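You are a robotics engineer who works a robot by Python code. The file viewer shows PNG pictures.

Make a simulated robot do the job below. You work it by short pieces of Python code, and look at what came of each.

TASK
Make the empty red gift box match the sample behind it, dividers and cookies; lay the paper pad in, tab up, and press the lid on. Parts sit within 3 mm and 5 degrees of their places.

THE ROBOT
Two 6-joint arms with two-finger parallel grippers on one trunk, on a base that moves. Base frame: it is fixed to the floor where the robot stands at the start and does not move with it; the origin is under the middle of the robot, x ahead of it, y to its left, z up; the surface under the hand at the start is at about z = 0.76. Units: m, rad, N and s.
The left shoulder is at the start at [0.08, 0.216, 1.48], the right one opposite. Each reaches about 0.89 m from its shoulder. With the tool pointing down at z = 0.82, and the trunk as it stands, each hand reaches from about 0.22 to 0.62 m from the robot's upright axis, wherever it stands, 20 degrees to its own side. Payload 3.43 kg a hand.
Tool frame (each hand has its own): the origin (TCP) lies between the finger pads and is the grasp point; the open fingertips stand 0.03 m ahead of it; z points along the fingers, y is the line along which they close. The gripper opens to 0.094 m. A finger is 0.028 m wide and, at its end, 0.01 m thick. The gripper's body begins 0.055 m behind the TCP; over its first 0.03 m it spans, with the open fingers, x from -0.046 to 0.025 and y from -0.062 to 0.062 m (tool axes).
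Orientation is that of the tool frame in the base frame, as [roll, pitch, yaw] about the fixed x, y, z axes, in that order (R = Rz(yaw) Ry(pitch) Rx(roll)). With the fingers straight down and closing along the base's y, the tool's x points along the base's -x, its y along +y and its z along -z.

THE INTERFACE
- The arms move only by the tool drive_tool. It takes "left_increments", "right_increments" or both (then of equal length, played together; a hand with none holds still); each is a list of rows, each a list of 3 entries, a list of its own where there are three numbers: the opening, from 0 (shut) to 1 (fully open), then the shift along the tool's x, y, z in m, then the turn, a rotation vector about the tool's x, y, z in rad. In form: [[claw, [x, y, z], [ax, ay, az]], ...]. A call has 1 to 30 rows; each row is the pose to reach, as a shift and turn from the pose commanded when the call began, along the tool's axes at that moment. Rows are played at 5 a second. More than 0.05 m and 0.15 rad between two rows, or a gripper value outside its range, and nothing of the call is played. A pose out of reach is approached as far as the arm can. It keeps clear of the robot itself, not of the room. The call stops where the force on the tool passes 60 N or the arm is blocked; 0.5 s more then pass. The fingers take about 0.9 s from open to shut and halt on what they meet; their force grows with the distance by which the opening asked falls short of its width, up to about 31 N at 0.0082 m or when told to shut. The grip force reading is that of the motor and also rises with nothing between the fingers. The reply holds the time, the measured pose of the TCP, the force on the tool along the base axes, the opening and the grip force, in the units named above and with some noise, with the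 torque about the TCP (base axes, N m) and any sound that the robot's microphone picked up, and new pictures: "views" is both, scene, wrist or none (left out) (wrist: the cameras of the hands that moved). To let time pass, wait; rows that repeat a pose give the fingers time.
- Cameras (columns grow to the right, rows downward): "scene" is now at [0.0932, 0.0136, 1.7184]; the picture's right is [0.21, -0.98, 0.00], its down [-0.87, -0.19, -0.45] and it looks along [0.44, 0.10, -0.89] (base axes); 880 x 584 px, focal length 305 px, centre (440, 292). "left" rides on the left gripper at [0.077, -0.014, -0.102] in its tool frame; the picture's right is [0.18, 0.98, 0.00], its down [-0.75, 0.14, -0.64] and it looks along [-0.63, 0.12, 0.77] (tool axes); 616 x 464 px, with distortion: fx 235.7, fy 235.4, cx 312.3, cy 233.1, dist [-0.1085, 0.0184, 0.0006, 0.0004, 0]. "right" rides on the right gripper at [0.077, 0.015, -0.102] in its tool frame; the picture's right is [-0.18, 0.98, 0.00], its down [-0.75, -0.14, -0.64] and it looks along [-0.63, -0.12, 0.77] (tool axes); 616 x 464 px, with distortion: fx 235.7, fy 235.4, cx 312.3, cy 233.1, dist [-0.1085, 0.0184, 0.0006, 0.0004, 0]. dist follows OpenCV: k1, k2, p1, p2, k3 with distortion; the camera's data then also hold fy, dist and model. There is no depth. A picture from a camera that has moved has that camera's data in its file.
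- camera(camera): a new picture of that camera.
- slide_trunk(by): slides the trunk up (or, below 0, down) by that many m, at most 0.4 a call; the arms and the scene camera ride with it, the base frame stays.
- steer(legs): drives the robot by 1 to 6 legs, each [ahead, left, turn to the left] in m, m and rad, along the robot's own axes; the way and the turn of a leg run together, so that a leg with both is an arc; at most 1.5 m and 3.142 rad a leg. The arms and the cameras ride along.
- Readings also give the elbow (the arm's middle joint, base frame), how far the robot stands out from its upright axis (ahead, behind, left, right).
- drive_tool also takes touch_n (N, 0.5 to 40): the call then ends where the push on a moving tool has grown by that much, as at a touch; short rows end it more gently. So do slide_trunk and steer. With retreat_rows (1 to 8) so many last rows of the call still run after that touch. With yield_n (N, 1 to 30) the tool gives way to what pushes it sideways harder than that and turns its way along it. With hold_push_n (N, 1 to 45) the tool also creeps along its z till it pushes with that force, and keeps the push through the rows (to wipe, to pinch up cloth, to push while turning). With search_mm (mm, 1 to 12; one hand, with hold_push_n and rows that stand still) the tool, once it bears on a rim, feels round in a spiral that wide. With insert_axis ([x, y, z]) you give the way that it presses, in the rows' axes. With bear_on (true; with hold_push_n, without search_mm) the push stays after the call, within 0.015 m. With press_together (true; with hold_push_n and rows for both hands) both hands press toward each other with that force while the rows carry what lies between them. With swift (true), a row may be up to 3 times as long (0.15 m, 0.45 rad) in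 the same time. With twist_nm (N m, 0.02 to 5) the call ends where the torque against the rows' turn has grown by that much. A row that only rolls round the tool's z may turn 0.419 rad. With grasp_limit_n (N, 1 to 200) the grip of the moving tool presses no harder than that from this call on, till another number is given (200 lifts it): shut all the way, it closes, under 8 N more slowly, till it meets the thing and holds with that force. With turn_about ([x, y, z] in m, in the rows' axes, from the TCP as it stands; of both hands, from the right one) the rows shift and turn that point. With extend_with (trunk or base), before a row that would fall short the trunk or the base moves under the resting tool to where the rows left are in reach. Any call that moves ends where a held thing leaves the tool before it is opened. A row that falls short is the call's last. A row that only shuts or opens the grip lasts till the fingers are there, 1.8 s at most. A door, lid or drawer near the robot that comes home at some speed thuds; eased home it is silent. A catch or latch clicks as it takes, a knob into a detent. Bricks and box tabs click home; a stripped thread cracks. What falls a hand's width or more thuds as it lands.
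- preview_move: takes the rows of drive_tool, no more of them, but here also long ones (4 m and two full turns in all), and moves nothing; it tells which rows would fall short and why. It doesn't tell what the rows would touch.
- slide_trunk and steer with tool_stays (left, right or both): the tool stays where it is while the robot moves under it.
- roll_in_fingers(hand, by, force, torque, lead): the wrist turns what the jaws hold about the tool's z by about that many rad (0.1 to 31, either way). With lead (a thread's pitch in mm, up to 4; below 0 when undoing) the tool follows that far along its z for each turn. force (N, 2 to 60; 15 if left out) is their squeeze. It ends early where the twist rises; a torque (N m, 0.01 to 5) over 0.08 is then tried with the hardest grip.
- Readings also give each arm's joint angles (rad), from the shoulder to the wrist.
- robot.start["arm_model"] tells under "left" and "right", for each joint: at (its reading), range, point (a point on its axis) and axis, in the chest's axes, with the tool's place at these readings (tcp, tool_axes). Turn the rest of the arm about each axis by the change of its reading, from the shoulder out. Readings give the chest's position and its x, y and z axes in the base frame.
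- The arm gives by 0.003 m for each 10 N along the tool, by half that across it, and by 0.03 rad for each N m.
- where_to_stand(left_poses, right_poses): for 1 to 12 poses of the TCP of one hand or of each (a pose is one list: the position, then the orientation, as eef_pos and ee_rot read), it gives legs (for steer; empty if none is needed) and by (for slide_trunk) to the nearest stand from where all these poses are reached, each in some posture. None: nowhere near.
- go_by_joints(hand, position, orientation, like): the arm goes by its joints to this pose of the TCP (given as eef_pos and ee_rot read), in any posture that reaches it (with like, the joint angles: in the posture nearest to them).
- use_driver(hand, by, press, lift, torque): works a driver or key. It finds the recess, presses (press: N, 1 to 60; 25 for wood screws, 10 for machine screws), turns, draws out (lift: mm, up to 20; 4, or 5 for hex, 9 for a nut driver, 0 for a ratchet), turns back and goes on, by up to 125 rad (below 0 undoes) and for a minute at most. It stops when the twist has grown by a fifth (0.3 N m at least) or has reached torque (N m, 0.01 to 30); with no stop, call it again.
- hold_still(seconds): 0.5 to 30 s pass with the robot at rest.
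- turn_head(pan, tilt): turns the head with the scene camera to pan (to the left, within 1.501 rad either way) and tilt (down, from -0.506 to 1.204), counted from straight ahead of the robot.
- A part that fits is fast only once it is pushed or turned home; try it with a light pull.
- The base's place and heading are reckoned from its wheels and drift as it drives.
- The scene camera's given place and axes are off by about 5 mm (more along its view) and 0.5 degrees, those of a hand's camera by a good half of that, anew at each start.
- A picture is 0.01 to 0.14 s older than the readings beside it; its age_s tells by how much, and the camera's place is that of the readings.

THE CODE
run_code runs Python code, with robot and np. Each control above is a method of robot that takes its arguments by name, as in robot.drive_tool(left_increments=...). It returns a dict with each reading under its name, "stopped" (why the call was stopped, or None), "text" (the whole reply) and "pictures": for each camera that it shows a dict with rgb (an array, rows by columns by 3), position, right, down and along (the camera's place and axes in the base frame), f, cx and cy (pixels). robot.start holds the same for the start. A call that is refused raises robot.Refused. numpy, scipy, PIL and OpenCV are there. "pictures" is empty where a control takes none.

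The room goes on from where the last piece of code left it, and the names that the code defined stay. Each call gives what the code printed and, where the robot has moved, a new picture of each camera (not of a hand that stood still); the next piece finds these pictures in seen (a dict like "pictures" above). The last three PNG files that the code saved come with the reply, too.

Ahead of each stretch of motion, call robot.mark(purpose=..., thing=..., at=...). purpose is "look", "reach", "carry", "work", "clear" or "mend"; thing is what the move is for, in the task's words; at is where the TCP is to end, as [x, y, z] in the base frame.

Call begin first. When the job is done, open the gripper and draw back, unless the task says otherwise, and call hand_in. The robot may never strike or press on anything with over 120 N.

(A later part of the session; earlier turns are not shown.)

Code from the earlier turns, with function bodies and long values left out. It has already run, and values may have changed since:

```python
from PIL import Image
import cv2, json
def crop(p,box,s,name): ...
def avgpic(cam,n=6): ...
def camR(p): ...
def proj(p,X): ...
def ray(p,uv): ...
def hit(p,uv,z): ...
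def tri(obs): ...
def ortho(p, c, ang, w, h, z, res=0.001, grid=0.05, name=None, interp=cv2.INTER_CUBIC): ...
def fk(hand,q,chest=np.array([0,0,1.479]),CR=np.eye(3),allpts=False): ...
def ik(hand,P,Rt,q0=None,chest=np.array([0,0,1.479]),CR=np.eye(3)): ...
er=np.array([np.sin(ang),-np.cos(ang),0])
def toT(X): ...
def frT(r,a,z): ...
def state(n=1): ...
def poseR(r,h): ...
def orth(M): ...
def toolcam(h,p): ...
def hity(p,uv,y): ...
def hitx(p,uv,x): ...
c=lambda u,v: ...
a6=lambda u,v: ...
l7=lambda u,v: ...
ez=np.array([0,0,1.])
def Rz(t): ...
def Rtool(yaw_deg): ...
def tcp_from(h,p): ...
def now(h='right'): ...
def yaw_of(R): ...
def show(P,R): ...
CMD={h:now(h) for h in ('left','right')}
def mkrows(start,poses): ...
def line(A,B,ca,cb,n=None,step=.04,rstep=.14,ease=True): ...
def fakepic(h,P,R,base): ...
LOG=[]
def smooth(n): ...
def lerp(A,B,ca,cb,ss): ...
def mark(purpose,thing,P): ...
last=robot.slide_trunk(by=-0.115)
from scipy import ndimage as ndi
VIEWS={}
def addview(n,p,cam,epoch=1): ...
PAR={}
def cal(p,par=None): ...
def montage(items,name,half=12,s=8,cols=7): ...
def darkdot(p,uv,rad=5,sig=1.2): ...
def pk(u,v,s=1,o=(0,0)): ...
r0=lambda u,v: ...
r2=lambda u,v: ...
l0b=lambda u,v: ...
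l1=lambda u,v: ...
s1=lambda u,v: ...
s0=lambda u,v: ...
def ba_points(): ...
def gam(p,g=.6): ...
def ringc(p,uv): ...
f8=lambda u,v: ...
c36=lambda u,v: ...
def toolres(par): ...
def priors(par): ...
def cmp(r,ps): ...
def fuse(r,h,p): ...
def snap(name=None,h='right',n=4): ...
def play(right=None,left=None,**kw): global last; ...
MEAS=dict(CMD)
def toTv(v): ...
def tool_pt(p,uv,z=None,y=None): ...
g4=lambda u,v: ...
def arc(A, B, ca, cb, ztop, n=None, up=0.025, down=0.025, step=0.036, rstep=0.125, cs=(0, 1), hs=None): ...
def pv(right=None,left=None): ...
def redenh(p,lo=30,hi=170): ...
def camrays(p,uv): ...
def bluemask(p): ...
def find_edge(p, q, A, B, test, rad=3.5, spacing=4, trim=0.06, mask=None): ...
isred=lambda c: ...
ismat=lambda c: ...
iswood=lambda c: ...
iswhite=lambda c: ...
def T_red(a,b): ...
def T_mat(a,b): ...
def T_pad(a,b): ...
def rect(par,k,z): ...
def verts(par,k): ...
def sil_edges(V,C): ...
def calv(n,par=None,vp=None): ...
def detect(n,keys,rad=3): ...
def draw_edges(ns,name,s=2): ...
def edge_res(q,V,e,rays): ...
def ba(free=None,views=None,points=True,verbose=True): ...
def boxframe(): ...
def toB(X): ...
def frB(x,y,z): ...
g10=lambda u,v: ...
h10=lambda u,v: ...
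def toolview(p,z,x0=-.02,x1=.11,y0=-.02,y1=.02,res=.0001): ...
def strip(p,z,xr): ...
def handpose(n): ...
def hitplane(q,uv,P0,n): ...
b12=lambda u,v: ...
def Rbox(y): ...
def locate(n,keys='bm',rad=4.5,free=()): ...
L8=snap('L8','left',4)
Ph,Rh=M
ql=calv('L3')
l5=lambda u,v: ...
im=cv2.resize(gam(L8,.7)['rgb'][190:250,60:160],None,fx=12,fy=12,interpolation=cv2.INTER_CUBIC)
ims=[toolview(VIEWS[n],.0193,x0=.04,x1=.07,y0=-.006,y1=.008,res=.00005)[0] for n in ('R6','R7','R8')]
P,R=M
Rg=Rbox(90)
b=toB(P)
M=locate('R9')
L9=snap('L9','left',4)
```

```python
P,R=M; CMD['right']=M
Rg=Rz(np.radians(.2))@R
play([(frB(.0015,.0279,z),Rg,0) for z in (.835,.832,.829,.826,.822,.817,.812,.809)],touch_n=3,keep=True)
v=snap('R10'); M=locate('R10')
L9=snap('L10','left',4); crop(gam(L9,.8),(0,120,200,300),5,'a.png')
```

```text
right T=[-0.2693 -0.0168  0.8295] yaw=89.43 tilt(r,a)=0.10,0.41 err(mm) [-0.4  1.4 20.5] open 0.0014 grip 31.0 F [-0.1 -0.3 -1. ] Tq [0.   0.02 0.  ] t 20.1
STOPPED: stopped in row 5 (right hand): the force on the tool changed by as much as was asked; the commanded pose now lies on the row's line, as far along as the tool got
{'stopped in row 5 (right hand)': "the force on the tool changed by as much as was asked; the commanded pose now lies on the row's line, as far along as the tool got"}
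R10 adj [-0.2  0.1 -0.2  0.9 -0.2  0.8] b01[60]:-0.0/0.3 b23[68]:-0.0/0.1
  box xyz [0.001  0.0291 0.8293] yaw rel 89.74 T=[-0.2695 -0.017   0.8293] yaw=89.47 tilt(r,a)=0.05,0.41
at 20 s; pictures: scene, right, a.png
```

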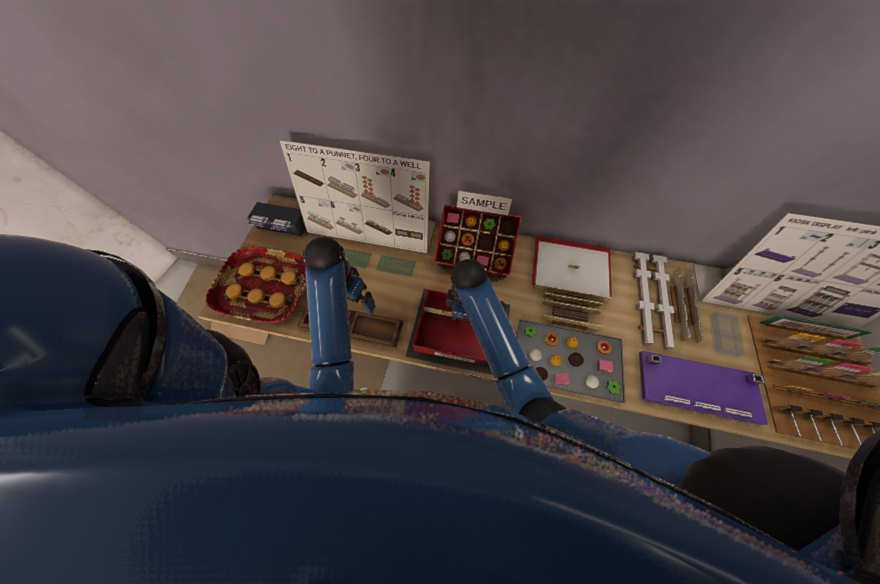

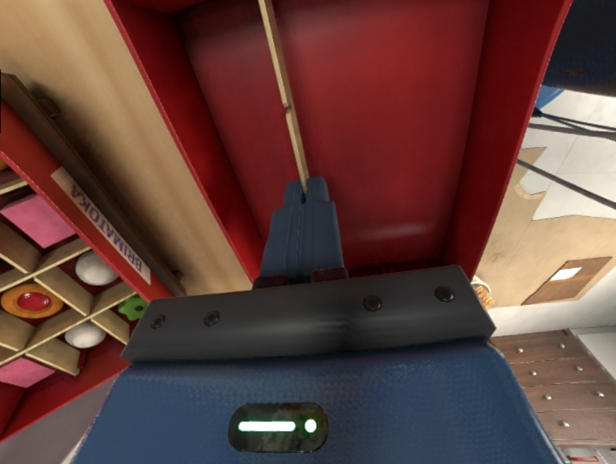

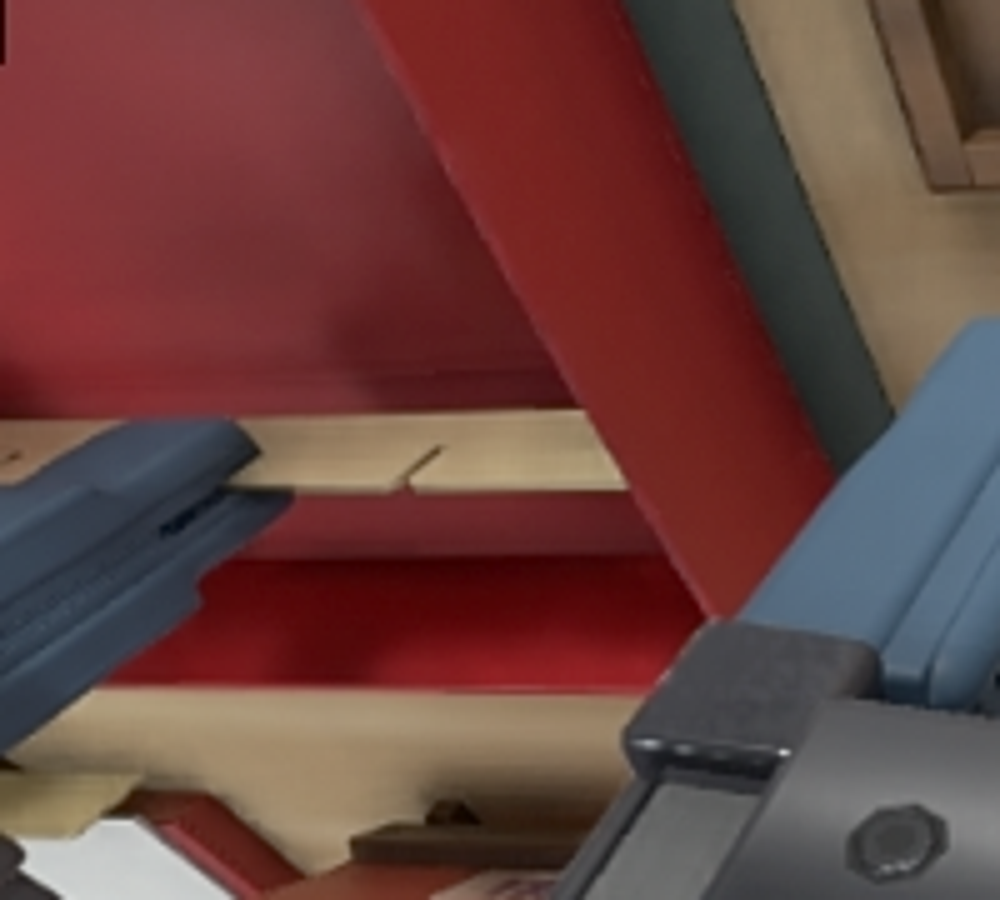

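```python
for r in LOG:
    print(r['time'],toT(r['chest position']),np.round(np.array(r['chest axes'])[2],4),r['robot x, y, heading'],r['right_joint angles'],toT(r['left_eef_pos']),toT(r['right_eef_pos']))
print(last['text'])
```

```text
6.3 [-0.2512 -0.4382  1.4789] [ 0.     -0.0001  1.    ] [0.2852, 0.3952, -0.371] [0.169, 0.197, 0.0, 1.644, 0.002, -1.843, -1.74] [-0.5609 -0.059   0.999 ] [0.0358 0.0588 0.9751]
10.7 [-0.251  -0.4377  1.3641] [ 0.0002 -0.0001  1.    ] [0.2852, 0.3952, -0.371] [0.185, 0.187, 0.0, 1.504, 0.0, -1.693, -1.754] [-0.5621 -0.0591  0.8835] [0.0419 0.0578 0.8116]
11.5 [-0.2511 -0.4375  1.3642] [ 0.0004 -0.0001  1.    ] [0.2852, 0.3952, -0.371] [0.18, 0.188, 0.0, 1.503, -0.007, -1.688, -1.749] [-0.5622 -0.0588  0.8834] [0.0426 0.0598 0.8109]
14.6 [-0.251  -0.4377  1.3641] [ 0.0001 -0.0001  1.    ] [0.2852, 0.3952, -0.371] [-0.532, 0.133, 0.0, 1.805, 0.002, -1.939, -1.026] [-0.5621 -0.0591  0.8835] [-0.2366 -0.0188  0.8838]
15.7 [-0.2509 -0.4378  1.3641] [ 0.0001 -0.0001  1.    ] [0.2852, 0.3952, -0.371] [-0.597, 0.171, 0.0, 1.703, 0.002, -1.876, -0.97] [-0.5621 -0.0591  0.8835] [-0.268  -0.0182  0.867 ]
17.0 [-0.2512 -0.4376  1.3641] [0.0003 0.0001 1.    ] [0.2852, 0.3952, -0.371] [-0.606, 0.169, 0.0, 1.674, -0.002, -1.845, -0.965] [-0.5624 -0.059   0.8834] [-0.2706 -0.0174  0.8586]
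18.6 [-0.2511 -0.4378  1.3641] [0.0002 0.     1.    ] [0.2852, 0.3952, -0.371] [-0.604, 0.152, 0.0, 1.634, -0.005, -1.778, -0.958] [-0.5622 -0.0591  0.8835] [-0.2677 -0.0184  0.8375]
20.1 [-0.2512 -0.4374  1.3641] [0.0004 0.     1.    ] [0.2852, 0.3952, -0.371] [-0.602, 0.155, 0.0, 1.602, -0.005, -1.752, -0.96] [-0.5623 -0.0589  0.8833] [-0.2696 -0.0177  0.8297]
time: 20.1
left_eef_pos: [0.7516, 0.5447, 0.8833]
left_ee_rot: [-3.139, 0.004, 2.563]
left_wrist_force: [0.2, -0.3, 0.0]
left_ft_torque: [0.01, -0.03, 0.0]
left_opening: 0.0937
left_gripper_force: 0.0
left_joint angles: [0.309, -0.084, 0.0, 2.053, 0.005, -1.965, -0.511]
left_elbow: [0.4443, 0.5665, 1.0004]
right_eef_pos: [0.6825, 0.2573, 0.8297]
right_ee_rot: [-3.133, -0.002, -1.957]
right_wrist_force: [-0.2, 0.2, -1.0]
right_ft_torque: [0.02, -0.01, 0.0]
right_opening: 0.0014
right_gripper_force: 31.0
right_joint angles: [-0.602, 0.155, 0.0, 1.602, -0.005, -1.752, -0.96]
right_elbow: [0.3712, 0.1857, 1.0135]
right joints allow a turn about the tool's z of: [3.84, -1.92]
trunk travel left (down, up): [-0.696, 0.144]
robot x, y, heading: [0.2852, 0.3952, -0.371]
stands out: [0.473, 0.38, 0.374, 0.383]
chest position: [0.2853, 0.3942, 1.3641]
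chest axes: [[0.9304, -0.3665, -0.0004], [0.3665, 0.9304, -0.0002], [0.0004, 0.0, 1.0]]
head pan, tilt: [0.213, 1.107]
stopped in row 5 (right hand): the force on the tool changed by as much as was asked; the commanded pose now lies on the row's line, as far along as the tool got
at 20 s; pictures: none, as the robot has not moved
```

```python
CH=np.array([.2852,.3942,1.3641]); CR=orth(np.array(LOG[-2]['chest axes']).T)
# approximate commanded chain in table coordinates, from the steps that were sent
chain=[(.0412,.0593,.811,89.8),(.0412,.0608,.811,89.8),(-.2355,-.0191,.8845,89.5),(-.2687,-.0184,.8683,89.85),(-.2705,-.0183,.8586,89.64),(-.2691,-.0179,.838,89.4),(-.2697,-.0167,.8295,89.6)]
qp=None
for c_,r in zip(chain,LOG[1:]):
    qm=np.array(r['right_joint angles']); q,e=ik('right',frT(*c_[:3]),Rtool(c_[3]),qm,CH,CR)
    print(r['time'],'err mrad',np.round((qm-q)*1e3),'step',None if qp is None else np.round((q-qp)*1e3),'pos err',np.round((toT(r['right_eef_pos'])-c_[:3])*1e3,1)); qp=q
```

```text
10.7 err mrad [ 3. -2.  0.  4. -0. -4. -5.] step None pos err [ 0.7 -1.5  0.6]
11.5 err mrad [-2. -5.  0.  8. -7. -0. -0.] step [-1.  4.  0. -6.  0.  1.  1.] pos err [ 1.4 -1.  -0.1]
14.6 err mrad [ 1.  3.  0. -4.  2.  0.  3.] step [-715.  -63.    0.  314.    0. -251.  720.] pos err [-1.1  0.3 -0.7]
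15.7 err mrad [ 5.  1.  0. -3.  2. -0. -4.] step [ -69.   40.    0. -103.   -0.   63.   63.] pos err [ 0.7  0.2 -1.3]
17.0 err mrad [-1.  1.  0. -3. -2.  0. -6.] step [ -3.  -2.   0. -29.  -0.  30.   7.] pos err [-0.1  0.9  0. ]
18.6 err mrad [-2. -8.  0. 11. -5.  5.  0.] step [  3.  -9.   0. -54.  -0.  62.   1.] pos err [ 1.4 -0.5 -0.5]
20.1 err mrad [-1. -6.  0.  8. -5.  4.  2.] step [  0.   2.   0. -29.  -0.  27.  -4.] pos err [ 0.1 -1.   0.2]
at 20 s; pictures: none, as the robot has not moved
```

```python
P,R=M; CMD['right']=M; o,u,w=boxframe()
rows=[(P-w*d,Rz(np.radians(.15)*min(1,d/.0006))@R,0) for d in (.0003,.0006,.0009,.0011)]; rows+=[rows[-1]]*8
mark('work','long divider',frB(.001,.0283,.812))
play(rows,hold_push_n=3,keep=True); print(last['text'][-500:])
v=snap('R11'); M=locate('R11')
L9=snap('L11','left',4); crop(gam(L9,.8),(0,120,200,300),5,'a.png')
```

```text
right T=[-0.2694 -0.0178  0.8179] yaw=89.96 tilt(r,a)=0.08,0.48 err(mm) [  0.1   0.3 -11.4] open 0.0014 grip 30.3 F [ 1.   0.7 -0.5] Tq [-0.01 -0.01 -0.03] t 22.8
{'left_mean force': [0.31, 0.02, 0.06], 'right_mean force': [0.01, 0.02, -0.39]}
ng: 0.0014
right_gripper_force: 30.3
right_joint angles: [-0.604, 0.152, 0.0, 1.569, -0.005, -1.716, -0.967]
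right_elbow: [0.3686, 0.1859, 1.0116]
right joints allow a turn about the tool's z of: [3.84, -1.92]
trunk travel left (down, up): [-0.696, 0.144]
robot x, y, heading: [0.2852, 0.3952, -0.371]
stands out: [0.472, 0.38, 0.374, 0.383]
chest position: [0.285, 0.3942, 1.3641]
chest axes: [[0.9304, -0.3666, -0.0002], [0.3666, 0.9304, -0.0001], [0.0002, 0.0, 1.0]]
head pan, tilt: [0.213, 1.107]
R11 adj [-0.3  0.1 -0.5  0.9 -0.2  0.9] b01[64]:-0.0/0.3 b23[70]:0.0/0.1
  box xyz [0.001  0.0279 0.8175] yaw rel 90.28 T=[-0.2695 -0.0182  0.8175] yaw=90.01 tilt(r,a)=0.03,0.47
at 23 s; pictures: scene, right, a.png
```

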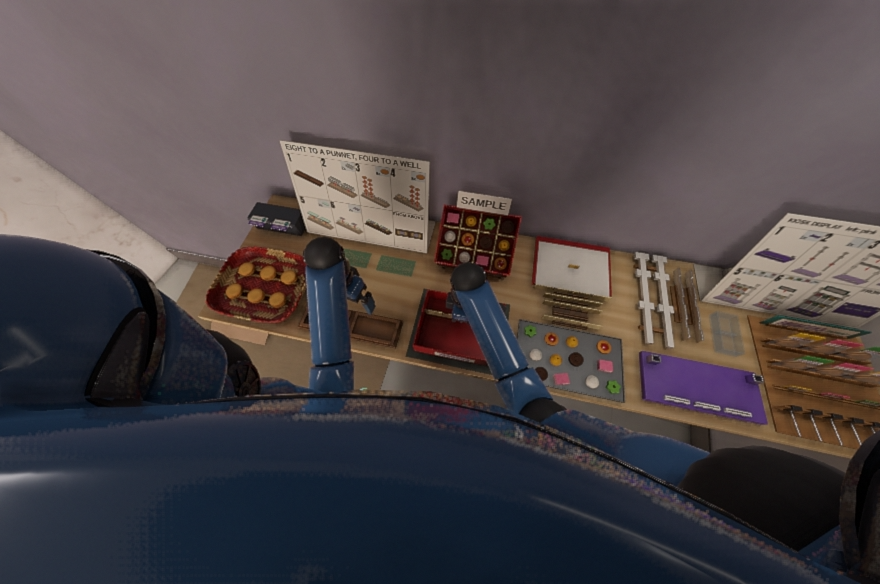

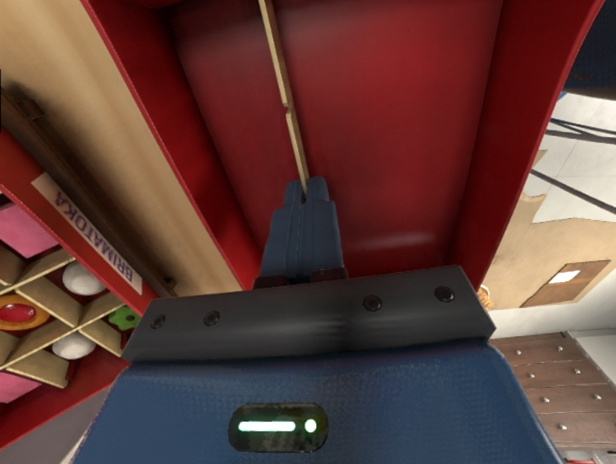

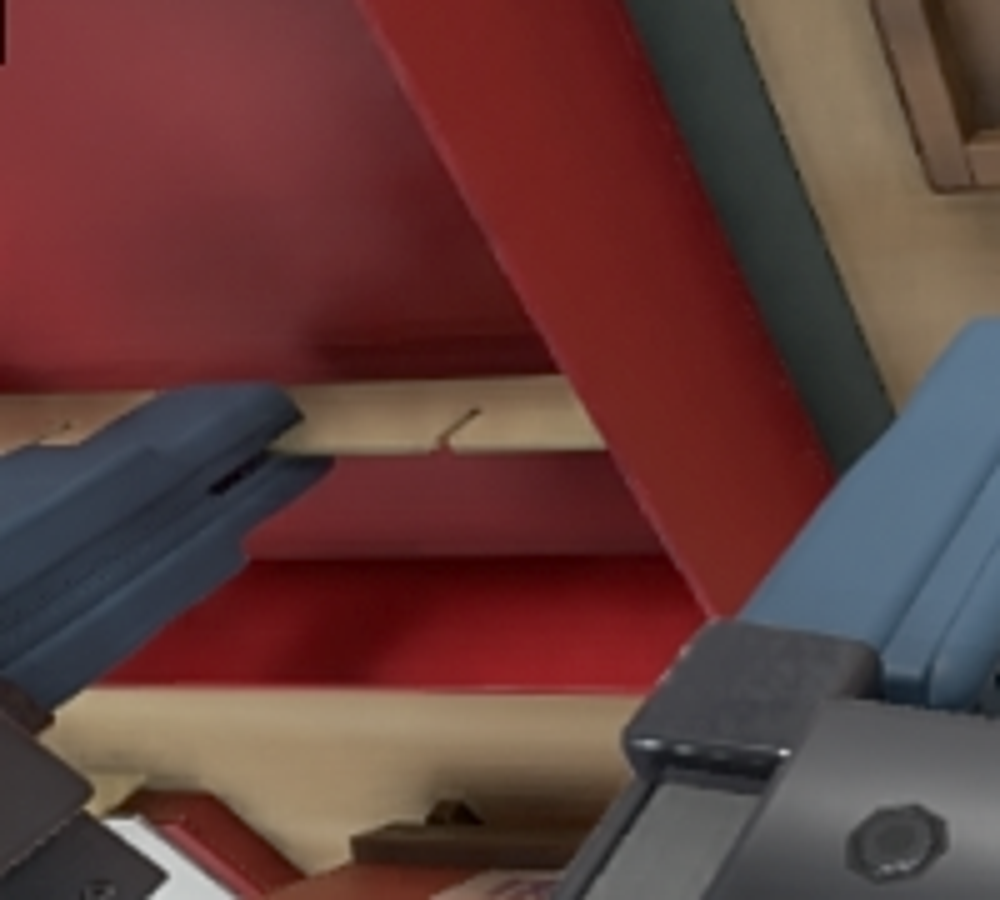

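```python
P,R=M; CMD['right']=M
play([(P-ez*d,R,0) for d in (.003,.0055,.008,.010,.012)],touch_n=6,keep=True)
v=snap('R12'); M=locate('R12')
L9=snap('L12','left',4); crop(gam(L9,.8),(0,120,200,300),5,'a.png')
```

```text
right T=[-0.2698 -0.0176  0.8111] yaw=89.83 tilt(r,a)=0.41,0.50 err(mm) [-0.4  0.5  5.6] open 0.0014 grip 30.9 F [0.1 0.8 1.7] Tq [-0.03 -0.    0.01] t 24.3
STOPPED: stopped in row 5 (right hand): the force on the tool changed by as much as was asked; the commanded pose now lies on the row's line, as far along as the tool got
{'stopped in row 5 (right hand)': "the force on the tool changed by as much as was asked; the commanded pose now lies on the row's line, as far along as the tool got"}
R12 adj [-0.4  0.1 -0.5  0.7 -0.1  1.1] b01[61]:-0.0/0.3 b23[72]:0.0/0.1
  box xyz [0.0006 0.028  0.8107] yaw rel 90.16 T=[-0.2699 -0.0181  0.8107] yaw=89.90 tilt(r,a)=0.37,0.49
at 24 s; pictures: scene, right, a.png
```

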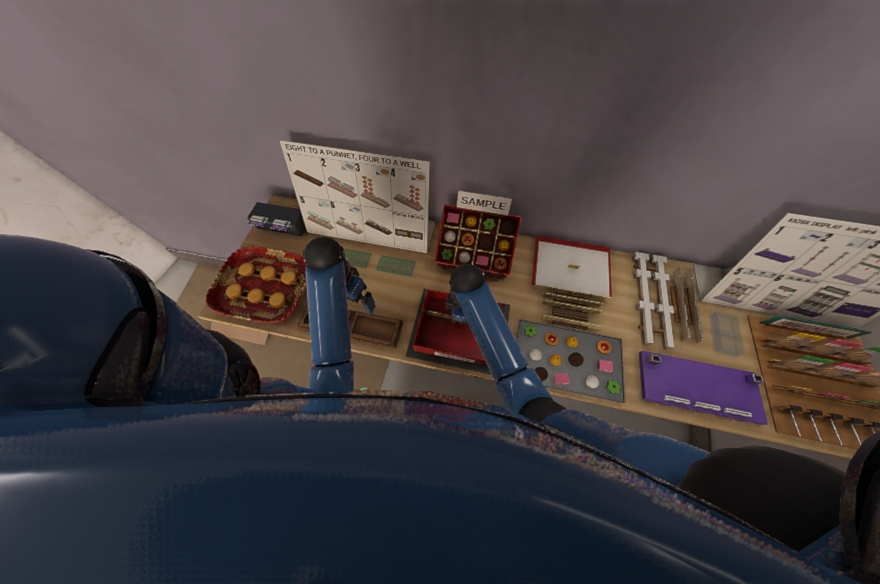

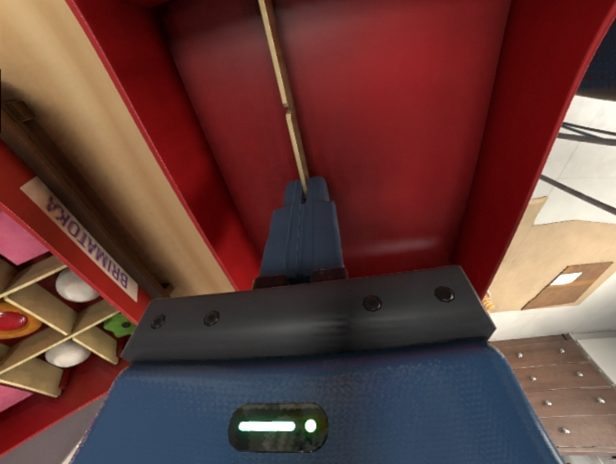

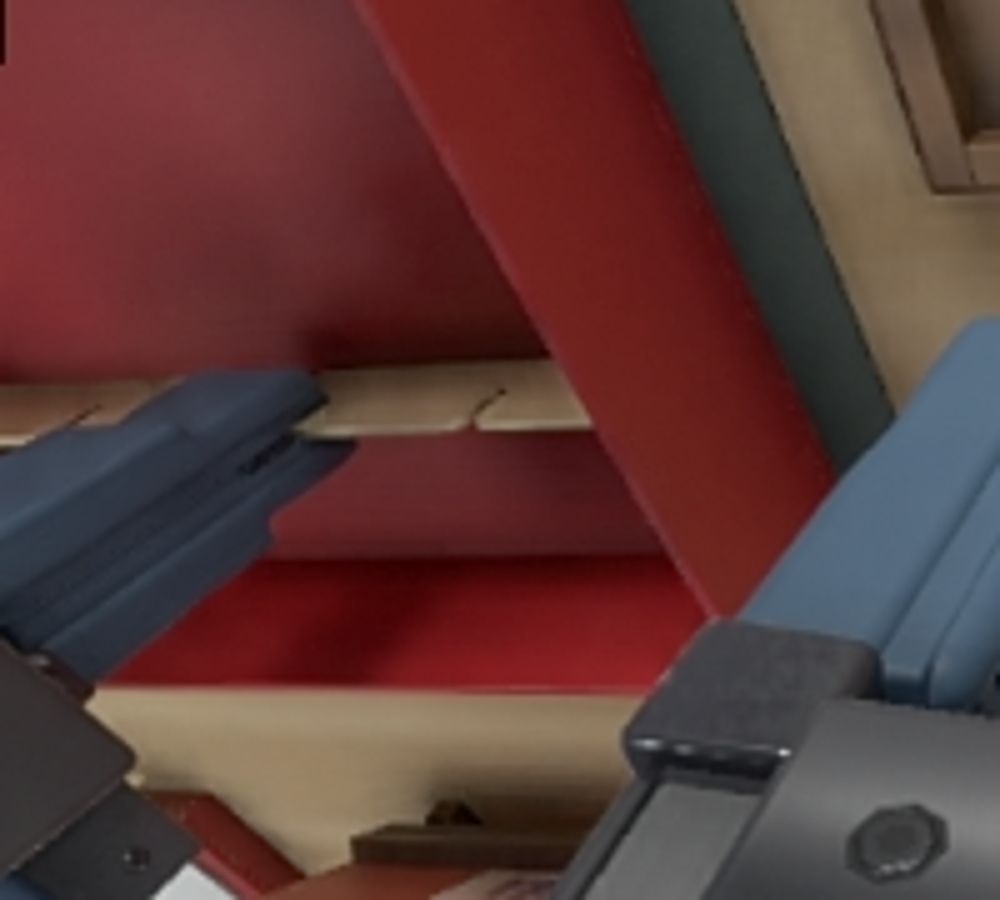

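```python
P,R=M; CMD['right']=M
G=(frT(.0400,.1314,.8135),Rtool(89.9)); A=(G[0]+ez*.018,G[1])
rows=[(P,R,.13),(P+ez*.004,R,.13)]+arc((P+ez*.004,R),A,.13,.13,.868,up=.035,down=.005)
if pv(rows):
    mark('clear','long divider',P+ez*.05)
    play(rows[:4],keep=True) if False else None
    mark('reach','second long divider',G[0])
    play(rows,keep=True)
    v=snap('R13'); crop(gam(v,.8),(100,0,460,300),3.5,'a.png')
    zt=MEAS['right'][0][2]-.793
    for o in strip(v,zt,[.02,.03,.04,.05,.063,.07,.085]): print(o)
    S13=addview('S13',avgpic('scene',5),'scene'); crop(gam(S13,.7),(400,275,530,380),9,'b.png')
```

```text
right T=[0.0406 0.1314 0.8294] yaw=89.95 tilt(r,a)=-0.18,-0.32 err(mm) [ 0.6 -0.  -2.1] open 0.0119 grip 0.0 F [0.1 0.3 0.6] Tq [-0.02 -0.02  0.01] t 28.6
(0.02, [(np.float64(-7.1), -95), (np.float64(-2.1), 86), (np.float64(0.1), -75), (np.float64(2.0), -18)])
(0.03, [(np.float64(-7.0), -89), (np.float64(-2.1), 90), (np.float64(0.1), -99), (np.float64(2.0), -10), (np.float64(2.9), 10), (np.float64(6.3), 9)])
(0.04, [(np.float64(-7.1), -95), (np.float64(-2.1), 85), (np.float64(-0.0), -85), (np.float64(2.0), -30), (np.float64(2.9), 14), (np.float64(5.5), -10), (np.float64(6.4), 9)])
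(0.05, [(np.float64(-7.0), -100), (np.float64(-4.4), 18), (np.float64(-2.1), 100), (np.float64(0.1), -92), (np.float64(1.9), -22), (np.float64(2.9), 11), (np.float64(5.4), -18), (np.float64(6.2), 16)])
(0.063, [(np.float64(-7.1), -105), (np.float64(-5.6), 16), (np.float64(-2.0), 93), (np.float64(0.1), -85)])
(0.07, [(np.float64(-7.1), -106), (np.float64(-5.6), 13), (np.float64(-2.0), 85), (np.float64(0.1), -109), (np.float64(2.7), 11), (np.float64(6.5), 9)])
(0.085, [(np.float64(-7.2), -117), (np.float64(-4.9), 15), (np.float64(-1.9), 102), (np.float64(0.1), -123), (np.float64(1.7), -11), (np.float64(2.7), 29)])
at 29 s; pictures: scene, right, a.png, b.png
```

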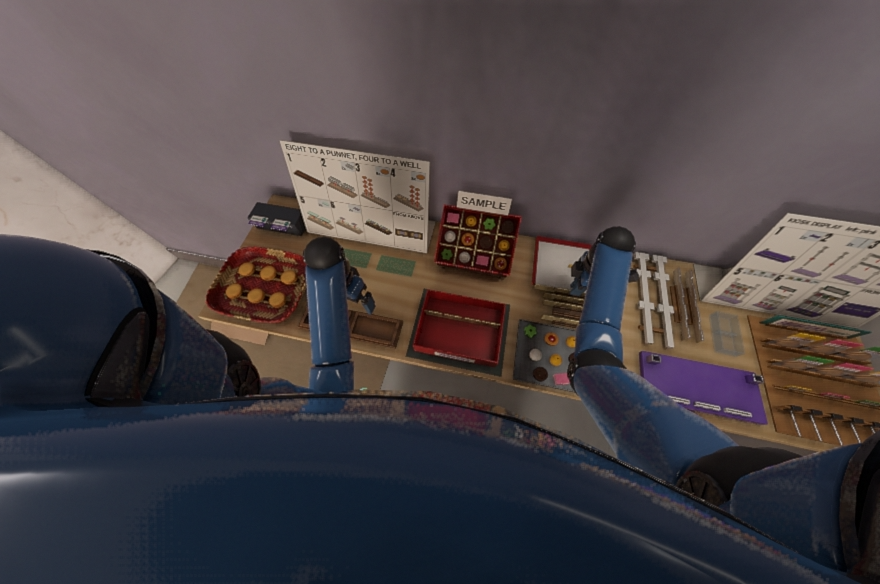

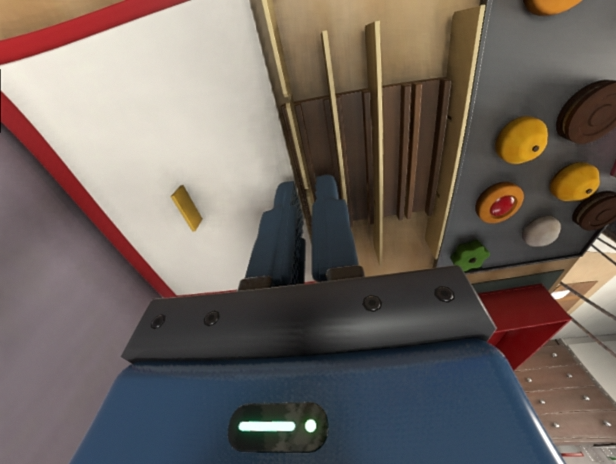

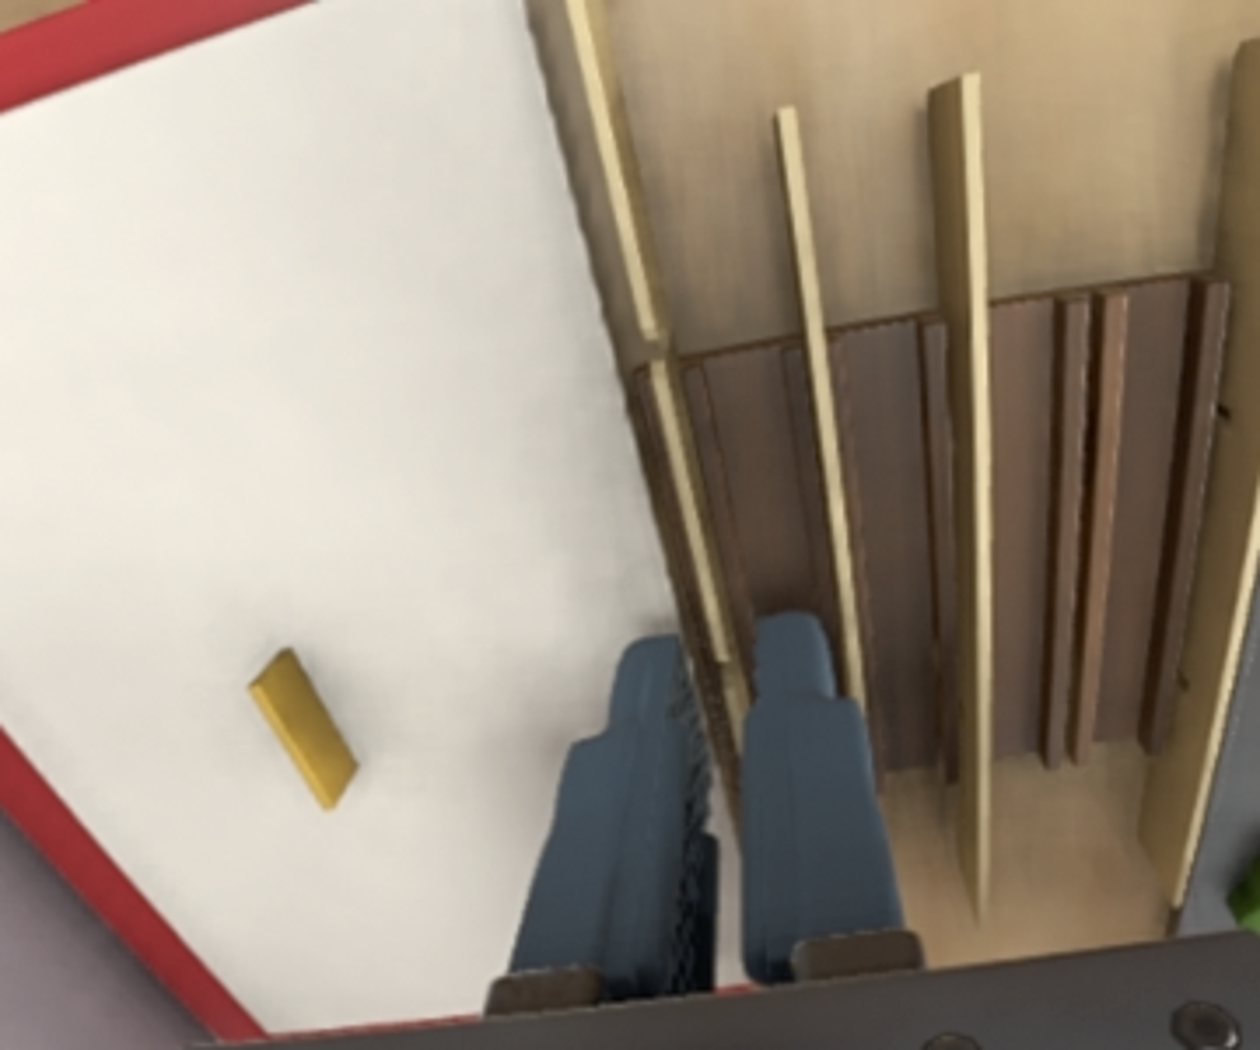

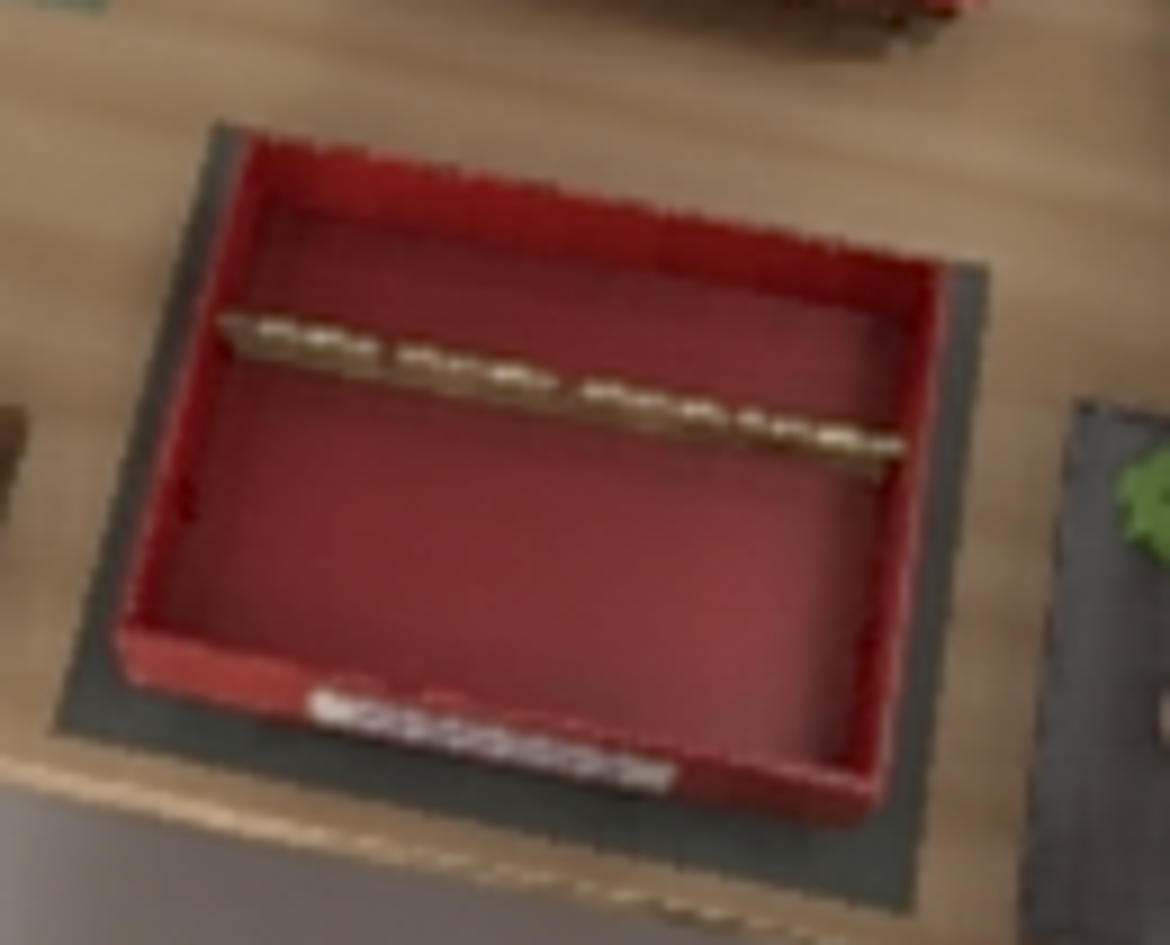

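```python
def blend(h,M,g=.5):
    P,R=CMD[h]; CMD[h]=(P+g*(M[0]-P),orth((1-g)*R+g*M[1]))
def slotx(p,z,xc=.056):
    im,xs,ys=toolview(p,z,x0=xc-.012,x1=xc+.012,y0=-.004,y1=.004); g=im.astype(float)[...,1]
    j=ndi.uniform_filter1d(np.r_[g[:50],g[-50:]].mean(0),14).argmax(); pr=g[:,max(j-5,0):j+6].mean(1); d=ndi.gaussian_filter1d(pr,3,order=1)
    i0,i1=d.argmin(),d.argmax(); return (xs[i0]+xs[i1])/2,abs(xs[i0]-xs[i1]),ys[j]
print(slotx(v,zt))
blend('right',MEAS['right'],.7); print(show(*CMD['right']))
P,R=CMD['right']; t=toT(P); G=frT(t[0]-.0003,t[1]+.0008,.8130); R=Rtool(89.95)
play([((P+G)/2,R,.13),(G,R,.13),(G,R,.05),(G,R,0),(G,R,0)],touch_n=6,keep=True)
v=snap('R14'); zt=MEAS['right'][0][2]-.793
print(zt,slotx(v,zt))
for o in strip(v,zt,[.025,.045,.065,.085]): print(o)
```

```text
(np.float64(0.05674999999999968), np.float64(0.003100000000000089), np.float64(-0.0009000000000000054))
T=[0.0404 0.1314 0.83  ] yaw=89.93 tilt(r,a)=-0.13,-0.22
right T=[0.0409 0.1326 0.8126] yaw=89.88 tilt(r,a)=-0.26,0.22 err(mm) [ 0.7  0.4 -0.4] open 0.0012 grip 31.6 F [-1.1  0.3  1. ] Tq [ 0.01 -0.02  0.  ] t 30.7
{'left_mean force': [-0.11, -0.06, -0.07], 'right_mean force': [0.59, -0.3, -0.48]}
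0.019641476267663438 (np.float64(0.056449999999999674), np.float64(0.003100000000000089), np.float64(0.0003999999999999924))
(0.025, [(np.float64(-5.6), -82), (np.float64(-0.7), 94), (np.float64(1.5), -86), (np.float64(3.3), -23), (np.float64(7.3), 8)])
(0.045, [(np.float64(-5.7), -109), (np.float64(-2.9), 14), (np.float64(-0.8), 102), (np.float64(1.4), -91), (np.float64(3.4), -35), (np.float64(4.2), 13), (np.float64(6.8), -10), (np.float64(7.6), 8)])
(0.065, [(np.float64(-5.7), -114), (np.float64(-4.4), 10), (np.float64(-3.1), 17), (np.float64(-0.7), 107), (np.float64(1.4), -101), (np.float64(3.0), -9), (np.float64(3.9), 10)])
(0.085, [(np.float64(-5.8), -119), (np.float64(-3.4), 18), (np.float64(-0.7), 112), (np.float64(1.4), -112), (np.float64(3.0), -16), (np.float64(3.9), 32), (np.float64(5.6), 12)])
at 31 s; pictures: scene, right
```

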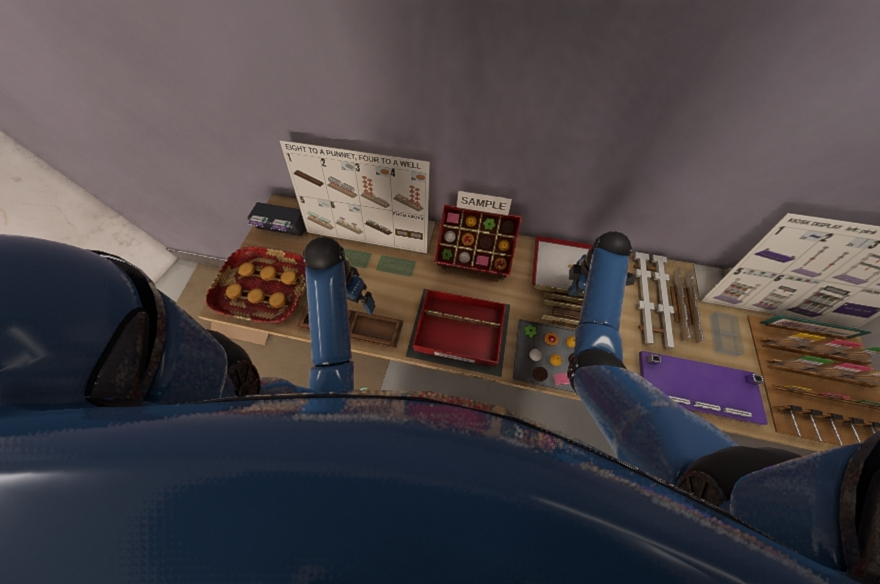

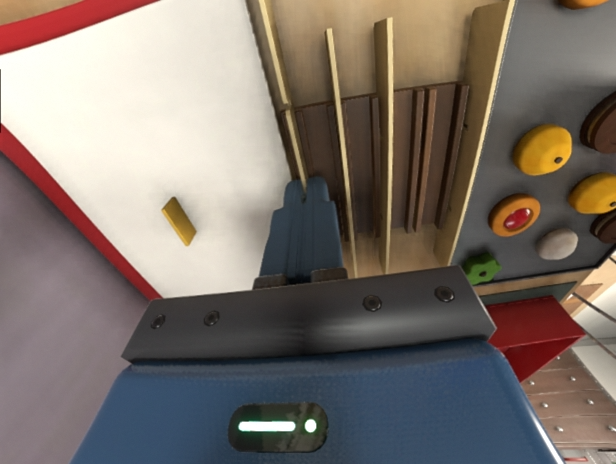

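```python
print(slotx(VIEWS['R6'],.0193))
blend('right',MEAS['right'],.4)
Tg=(frB(.0004,-.02825,.866),Rbox(90))
rows=arc(CMD['right'],Tg,0,0,.878,up=.04,down=.003); rows+=[rows[-1]]
print(np.array([toT(r[0]) for r in rows]))
if pv(rows):
    mark('carry','second long divider',frB(.0004,-.02825,.812))
    play(rows,keep=True)
    v=snap('R15'); M=locate('R15'); crop(gam(v,.7),(0,0,616,330),2.3,'a.png')
    print(slotx(v,.0196)); 
    for o in strip(v,.0196,[.025,.085]): print(o)
```

```text
(np.float64(0.05494999999999963), np.float64(0.003100000000000089), np.float64(0.000299999999999993))
[[ 0.0404  0.1324  0.8256]
 [ 0.0404  0.1323  0.8544]
 [ 0.0236  0.1212  0.8766]
 [-0.0029  0.1035  0.878 ]
 [-0.0295  0.0859  0.878 ]
 [-0.0561  0.0682  0.878 ]
 [-0.0827  0.0505  0.878 ]
 [-0.1093  0.0328  0.878 ]
 [-0.1359  0.0151  0.878 ]
 [-0.1625 -0.0026  0.878 ]
 [-0.189  -0.0203  0.878 ]
 [-0.2156 -0.038   0.878 ]
 [-0.2422 -0.0557  0.878 ]
 [-0.266  -0.0715  0.8767]
 [-0.2703 -0.0743  0.866 ]
 [-0.2703 -0.0743  0.866 ]]
right T=[-0.2716 -0.0758  0.8662] yaw=89.81 tilt(r,a)=-0.13,-0.15 err(mm) [-1.3 -1.4  0.2] open 0.0012 grip 30.5 F [0.7 0.7 0.3] Tq [-0.04 -0.01 -0.01] t 34.2
R15 adj [-0.3 -0.3 -0.1 -0.3  0.1 -0.3] b01[64]:0.0/0.2 b12[15]:-0.0/0.2 b23[65]:0.0/0.1 m01[58]:0.0/0.1
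  box xyz [-0.0004 -0.0298  0.8661] yaw rel 90.06 T=[-0.2712 -0.0759  0.8661] yaw=89.80 tilt(r,a)=-0.11,-0.15
(np.float64(0.057199999999999696), np.float64(0.004600000000000132), np.float64(0.0003999999999999924))
(0.025, [(np.float64(-0.7), 88), (np.float64(1.5), -39), (np.float64(4.1), -63)])
(0.085, [(np.float64(-0.9), 125), (np.float64(1.3), -126), (np.float64(3.9), -9)])
at 34 s; pictures: scene, right, a.png
```

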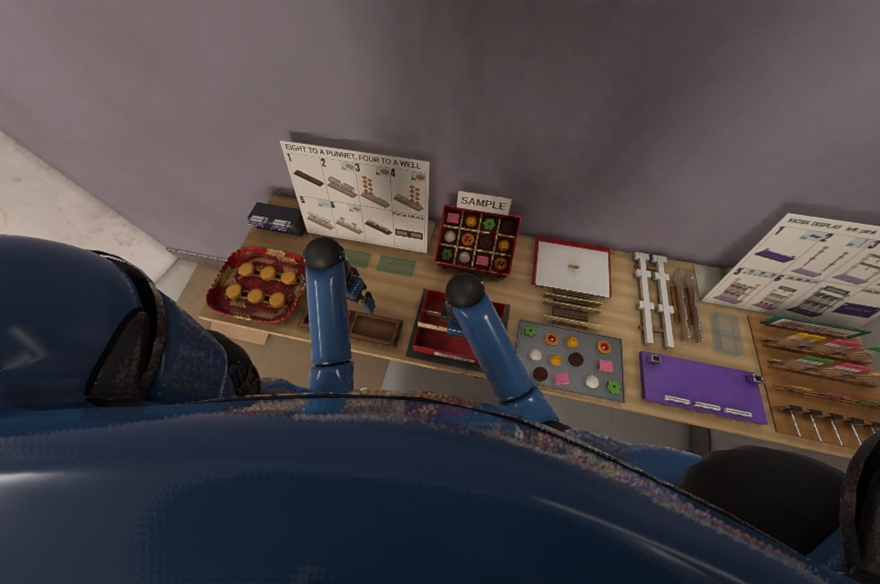

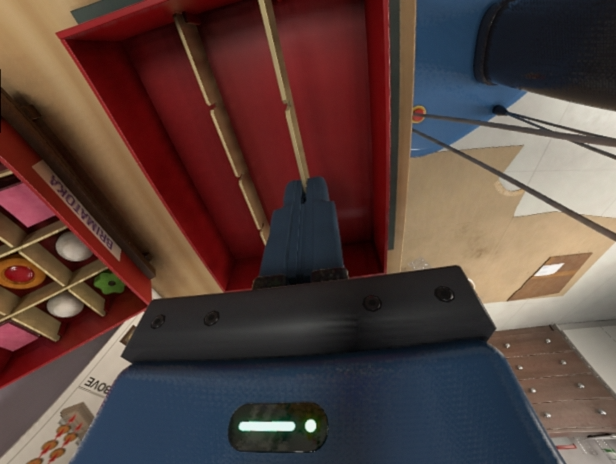

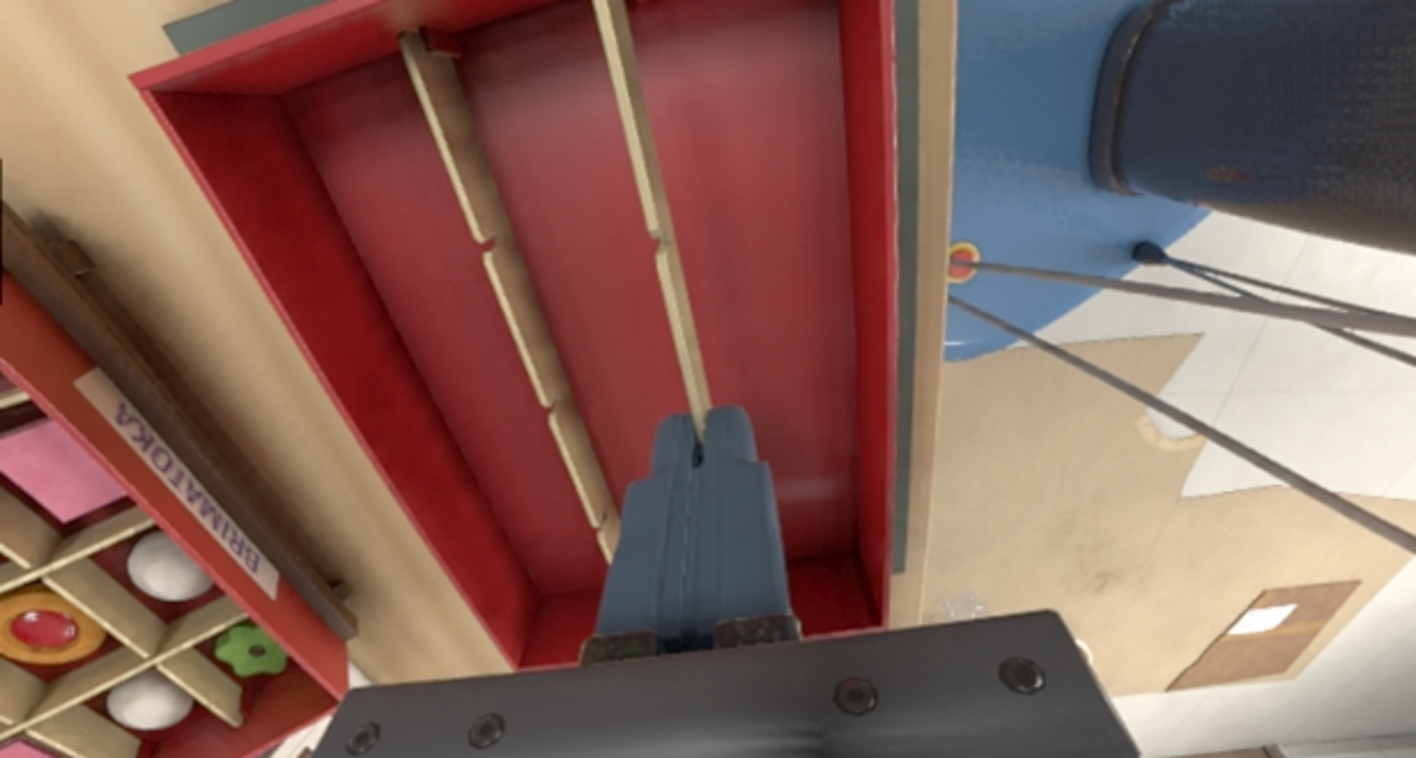

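```python
def boxview(n,z,x0=-.125,x1=.125,y0=-.095,y1=.095,res=.0002,q=None):
    q=q or calv(n); xs=np.arange(x0,x1,res); ys=np.arange(y1,y0,-res); o,u,w=boxframe()
    X=o+xs[None,:,None]*u+ys[:,None,None]*w+z*ez
    uv=proj(q,X).astype(np.float32); return cv2.remap(VIEWS[n]['rgb'],uv[...,0],uv[...,1],cv2.INTER_CUBIC),xs,ys
def annot(im,xs,ys,gx=(),gy=(),g=.7):
    im=gam({'rgb':im},g)['rgb'].copy()
    for x in gx: im[::5,np.argmin(abs(xs-x))]=(0,255,255)
    for y in gy: im[np.argmin(abs(ys-y)),::5]=(0,255,255)
    return im
zd=.7932
im,xs,ys=boxview('R15',zd,x0=-.07,x1=.12,y0=.015,y1=.04,res=.000125)
a1=annot(im,xs,ys,(-.0565,0,.0565,.1105),(.02825,))
im,xs,ys=boxview('R15',M[0][2]-.0196,x0=-.07,x1=.12,y0=-.04,y1=-.015,res=.000125)
a2=annot(im,xs,ys,(-.0565,0,.0565,.1105),(-.02825,))
Image.fromarray(np.vstack([a1,a2])).save('a.png')
L15=snap('L15','left',4); locate('L15'); Ph,Rh=M; crop(gam(L15,.8),(0,120,200,300),5,'b.png')
```

```text
L15 adj [-0.1 -0.7 -0.3  0.4  0.3 -0.1] b23[29]:0.0/0.2 b45[21]:0.1/0.3 b47[36]:0.1/0.1 m01[23]:-0.0/0.2 m03[39]:-0.1/0.1
  box xyz [-0.291  -0.0139  0.8839] yaw rel -11.45 T=[-0.5617 -0.0586  0.8839] yaw=-11.72 tilt(r,a)=0.20,0.20
at 34 s; pictures: a.png, b.png
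```

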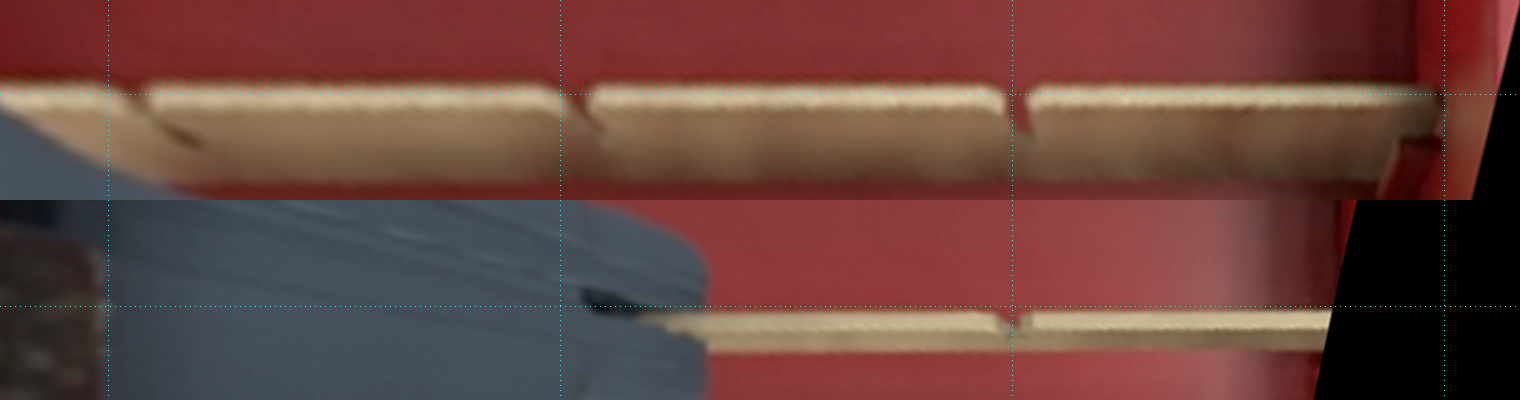

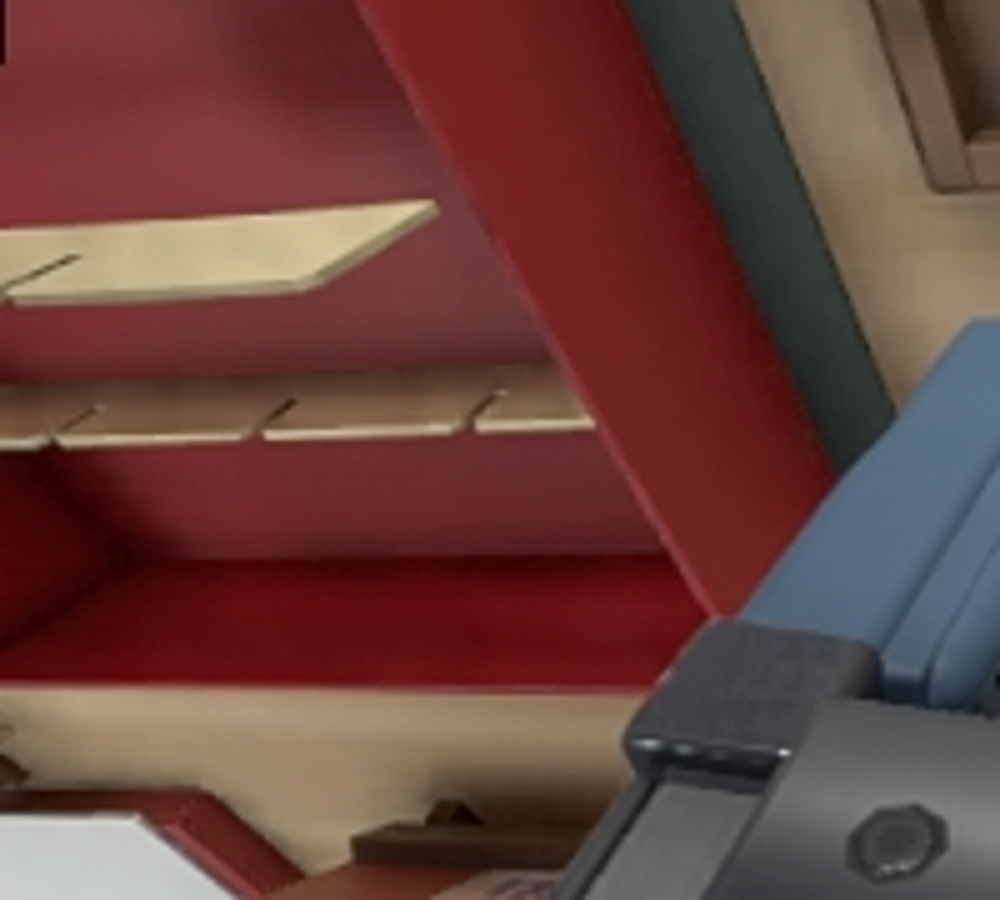

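```python
blend('right',M,.55); print(toB(CMD['right'][0]))
Rg=Rbox(90)
play([(frB(-.0004,-.0279,z),Rg,0) for z in (.863,.858,.850,.842,.835,.835)],touch_n=3,keep=True)
v=snap('R16'); M=locate('R16')
```

```text
[-0.0001 -0.0291  0.866 ]
right T=[-0.2699 -0.0721  0.8345] yaw=89.83 tilt(r,a)=-0.10,-0.17 err(mm) [ 1.2  1.9 -0.5] open 0.0012 grip 31.2 F [-0.6 -0.4 -0.7] Tq [0.03 0.04 0.02] t 35.9
R16 adj [-0.4  0.2 -0.  -0.   0.1 -0.1] b01[64]:-0.0/0.1 b12[9]:0.0/0.3 b23[69]:0.0/0.1
  box xyz [ 0.0007 -0.0265  0.8344] yaw rel 90.09 T=[-0.27   -0.0726  0.8344] yaw=89.82 tilt(r,a)=-0.10,-0.18
at 36 s; pictures: scene, right
```

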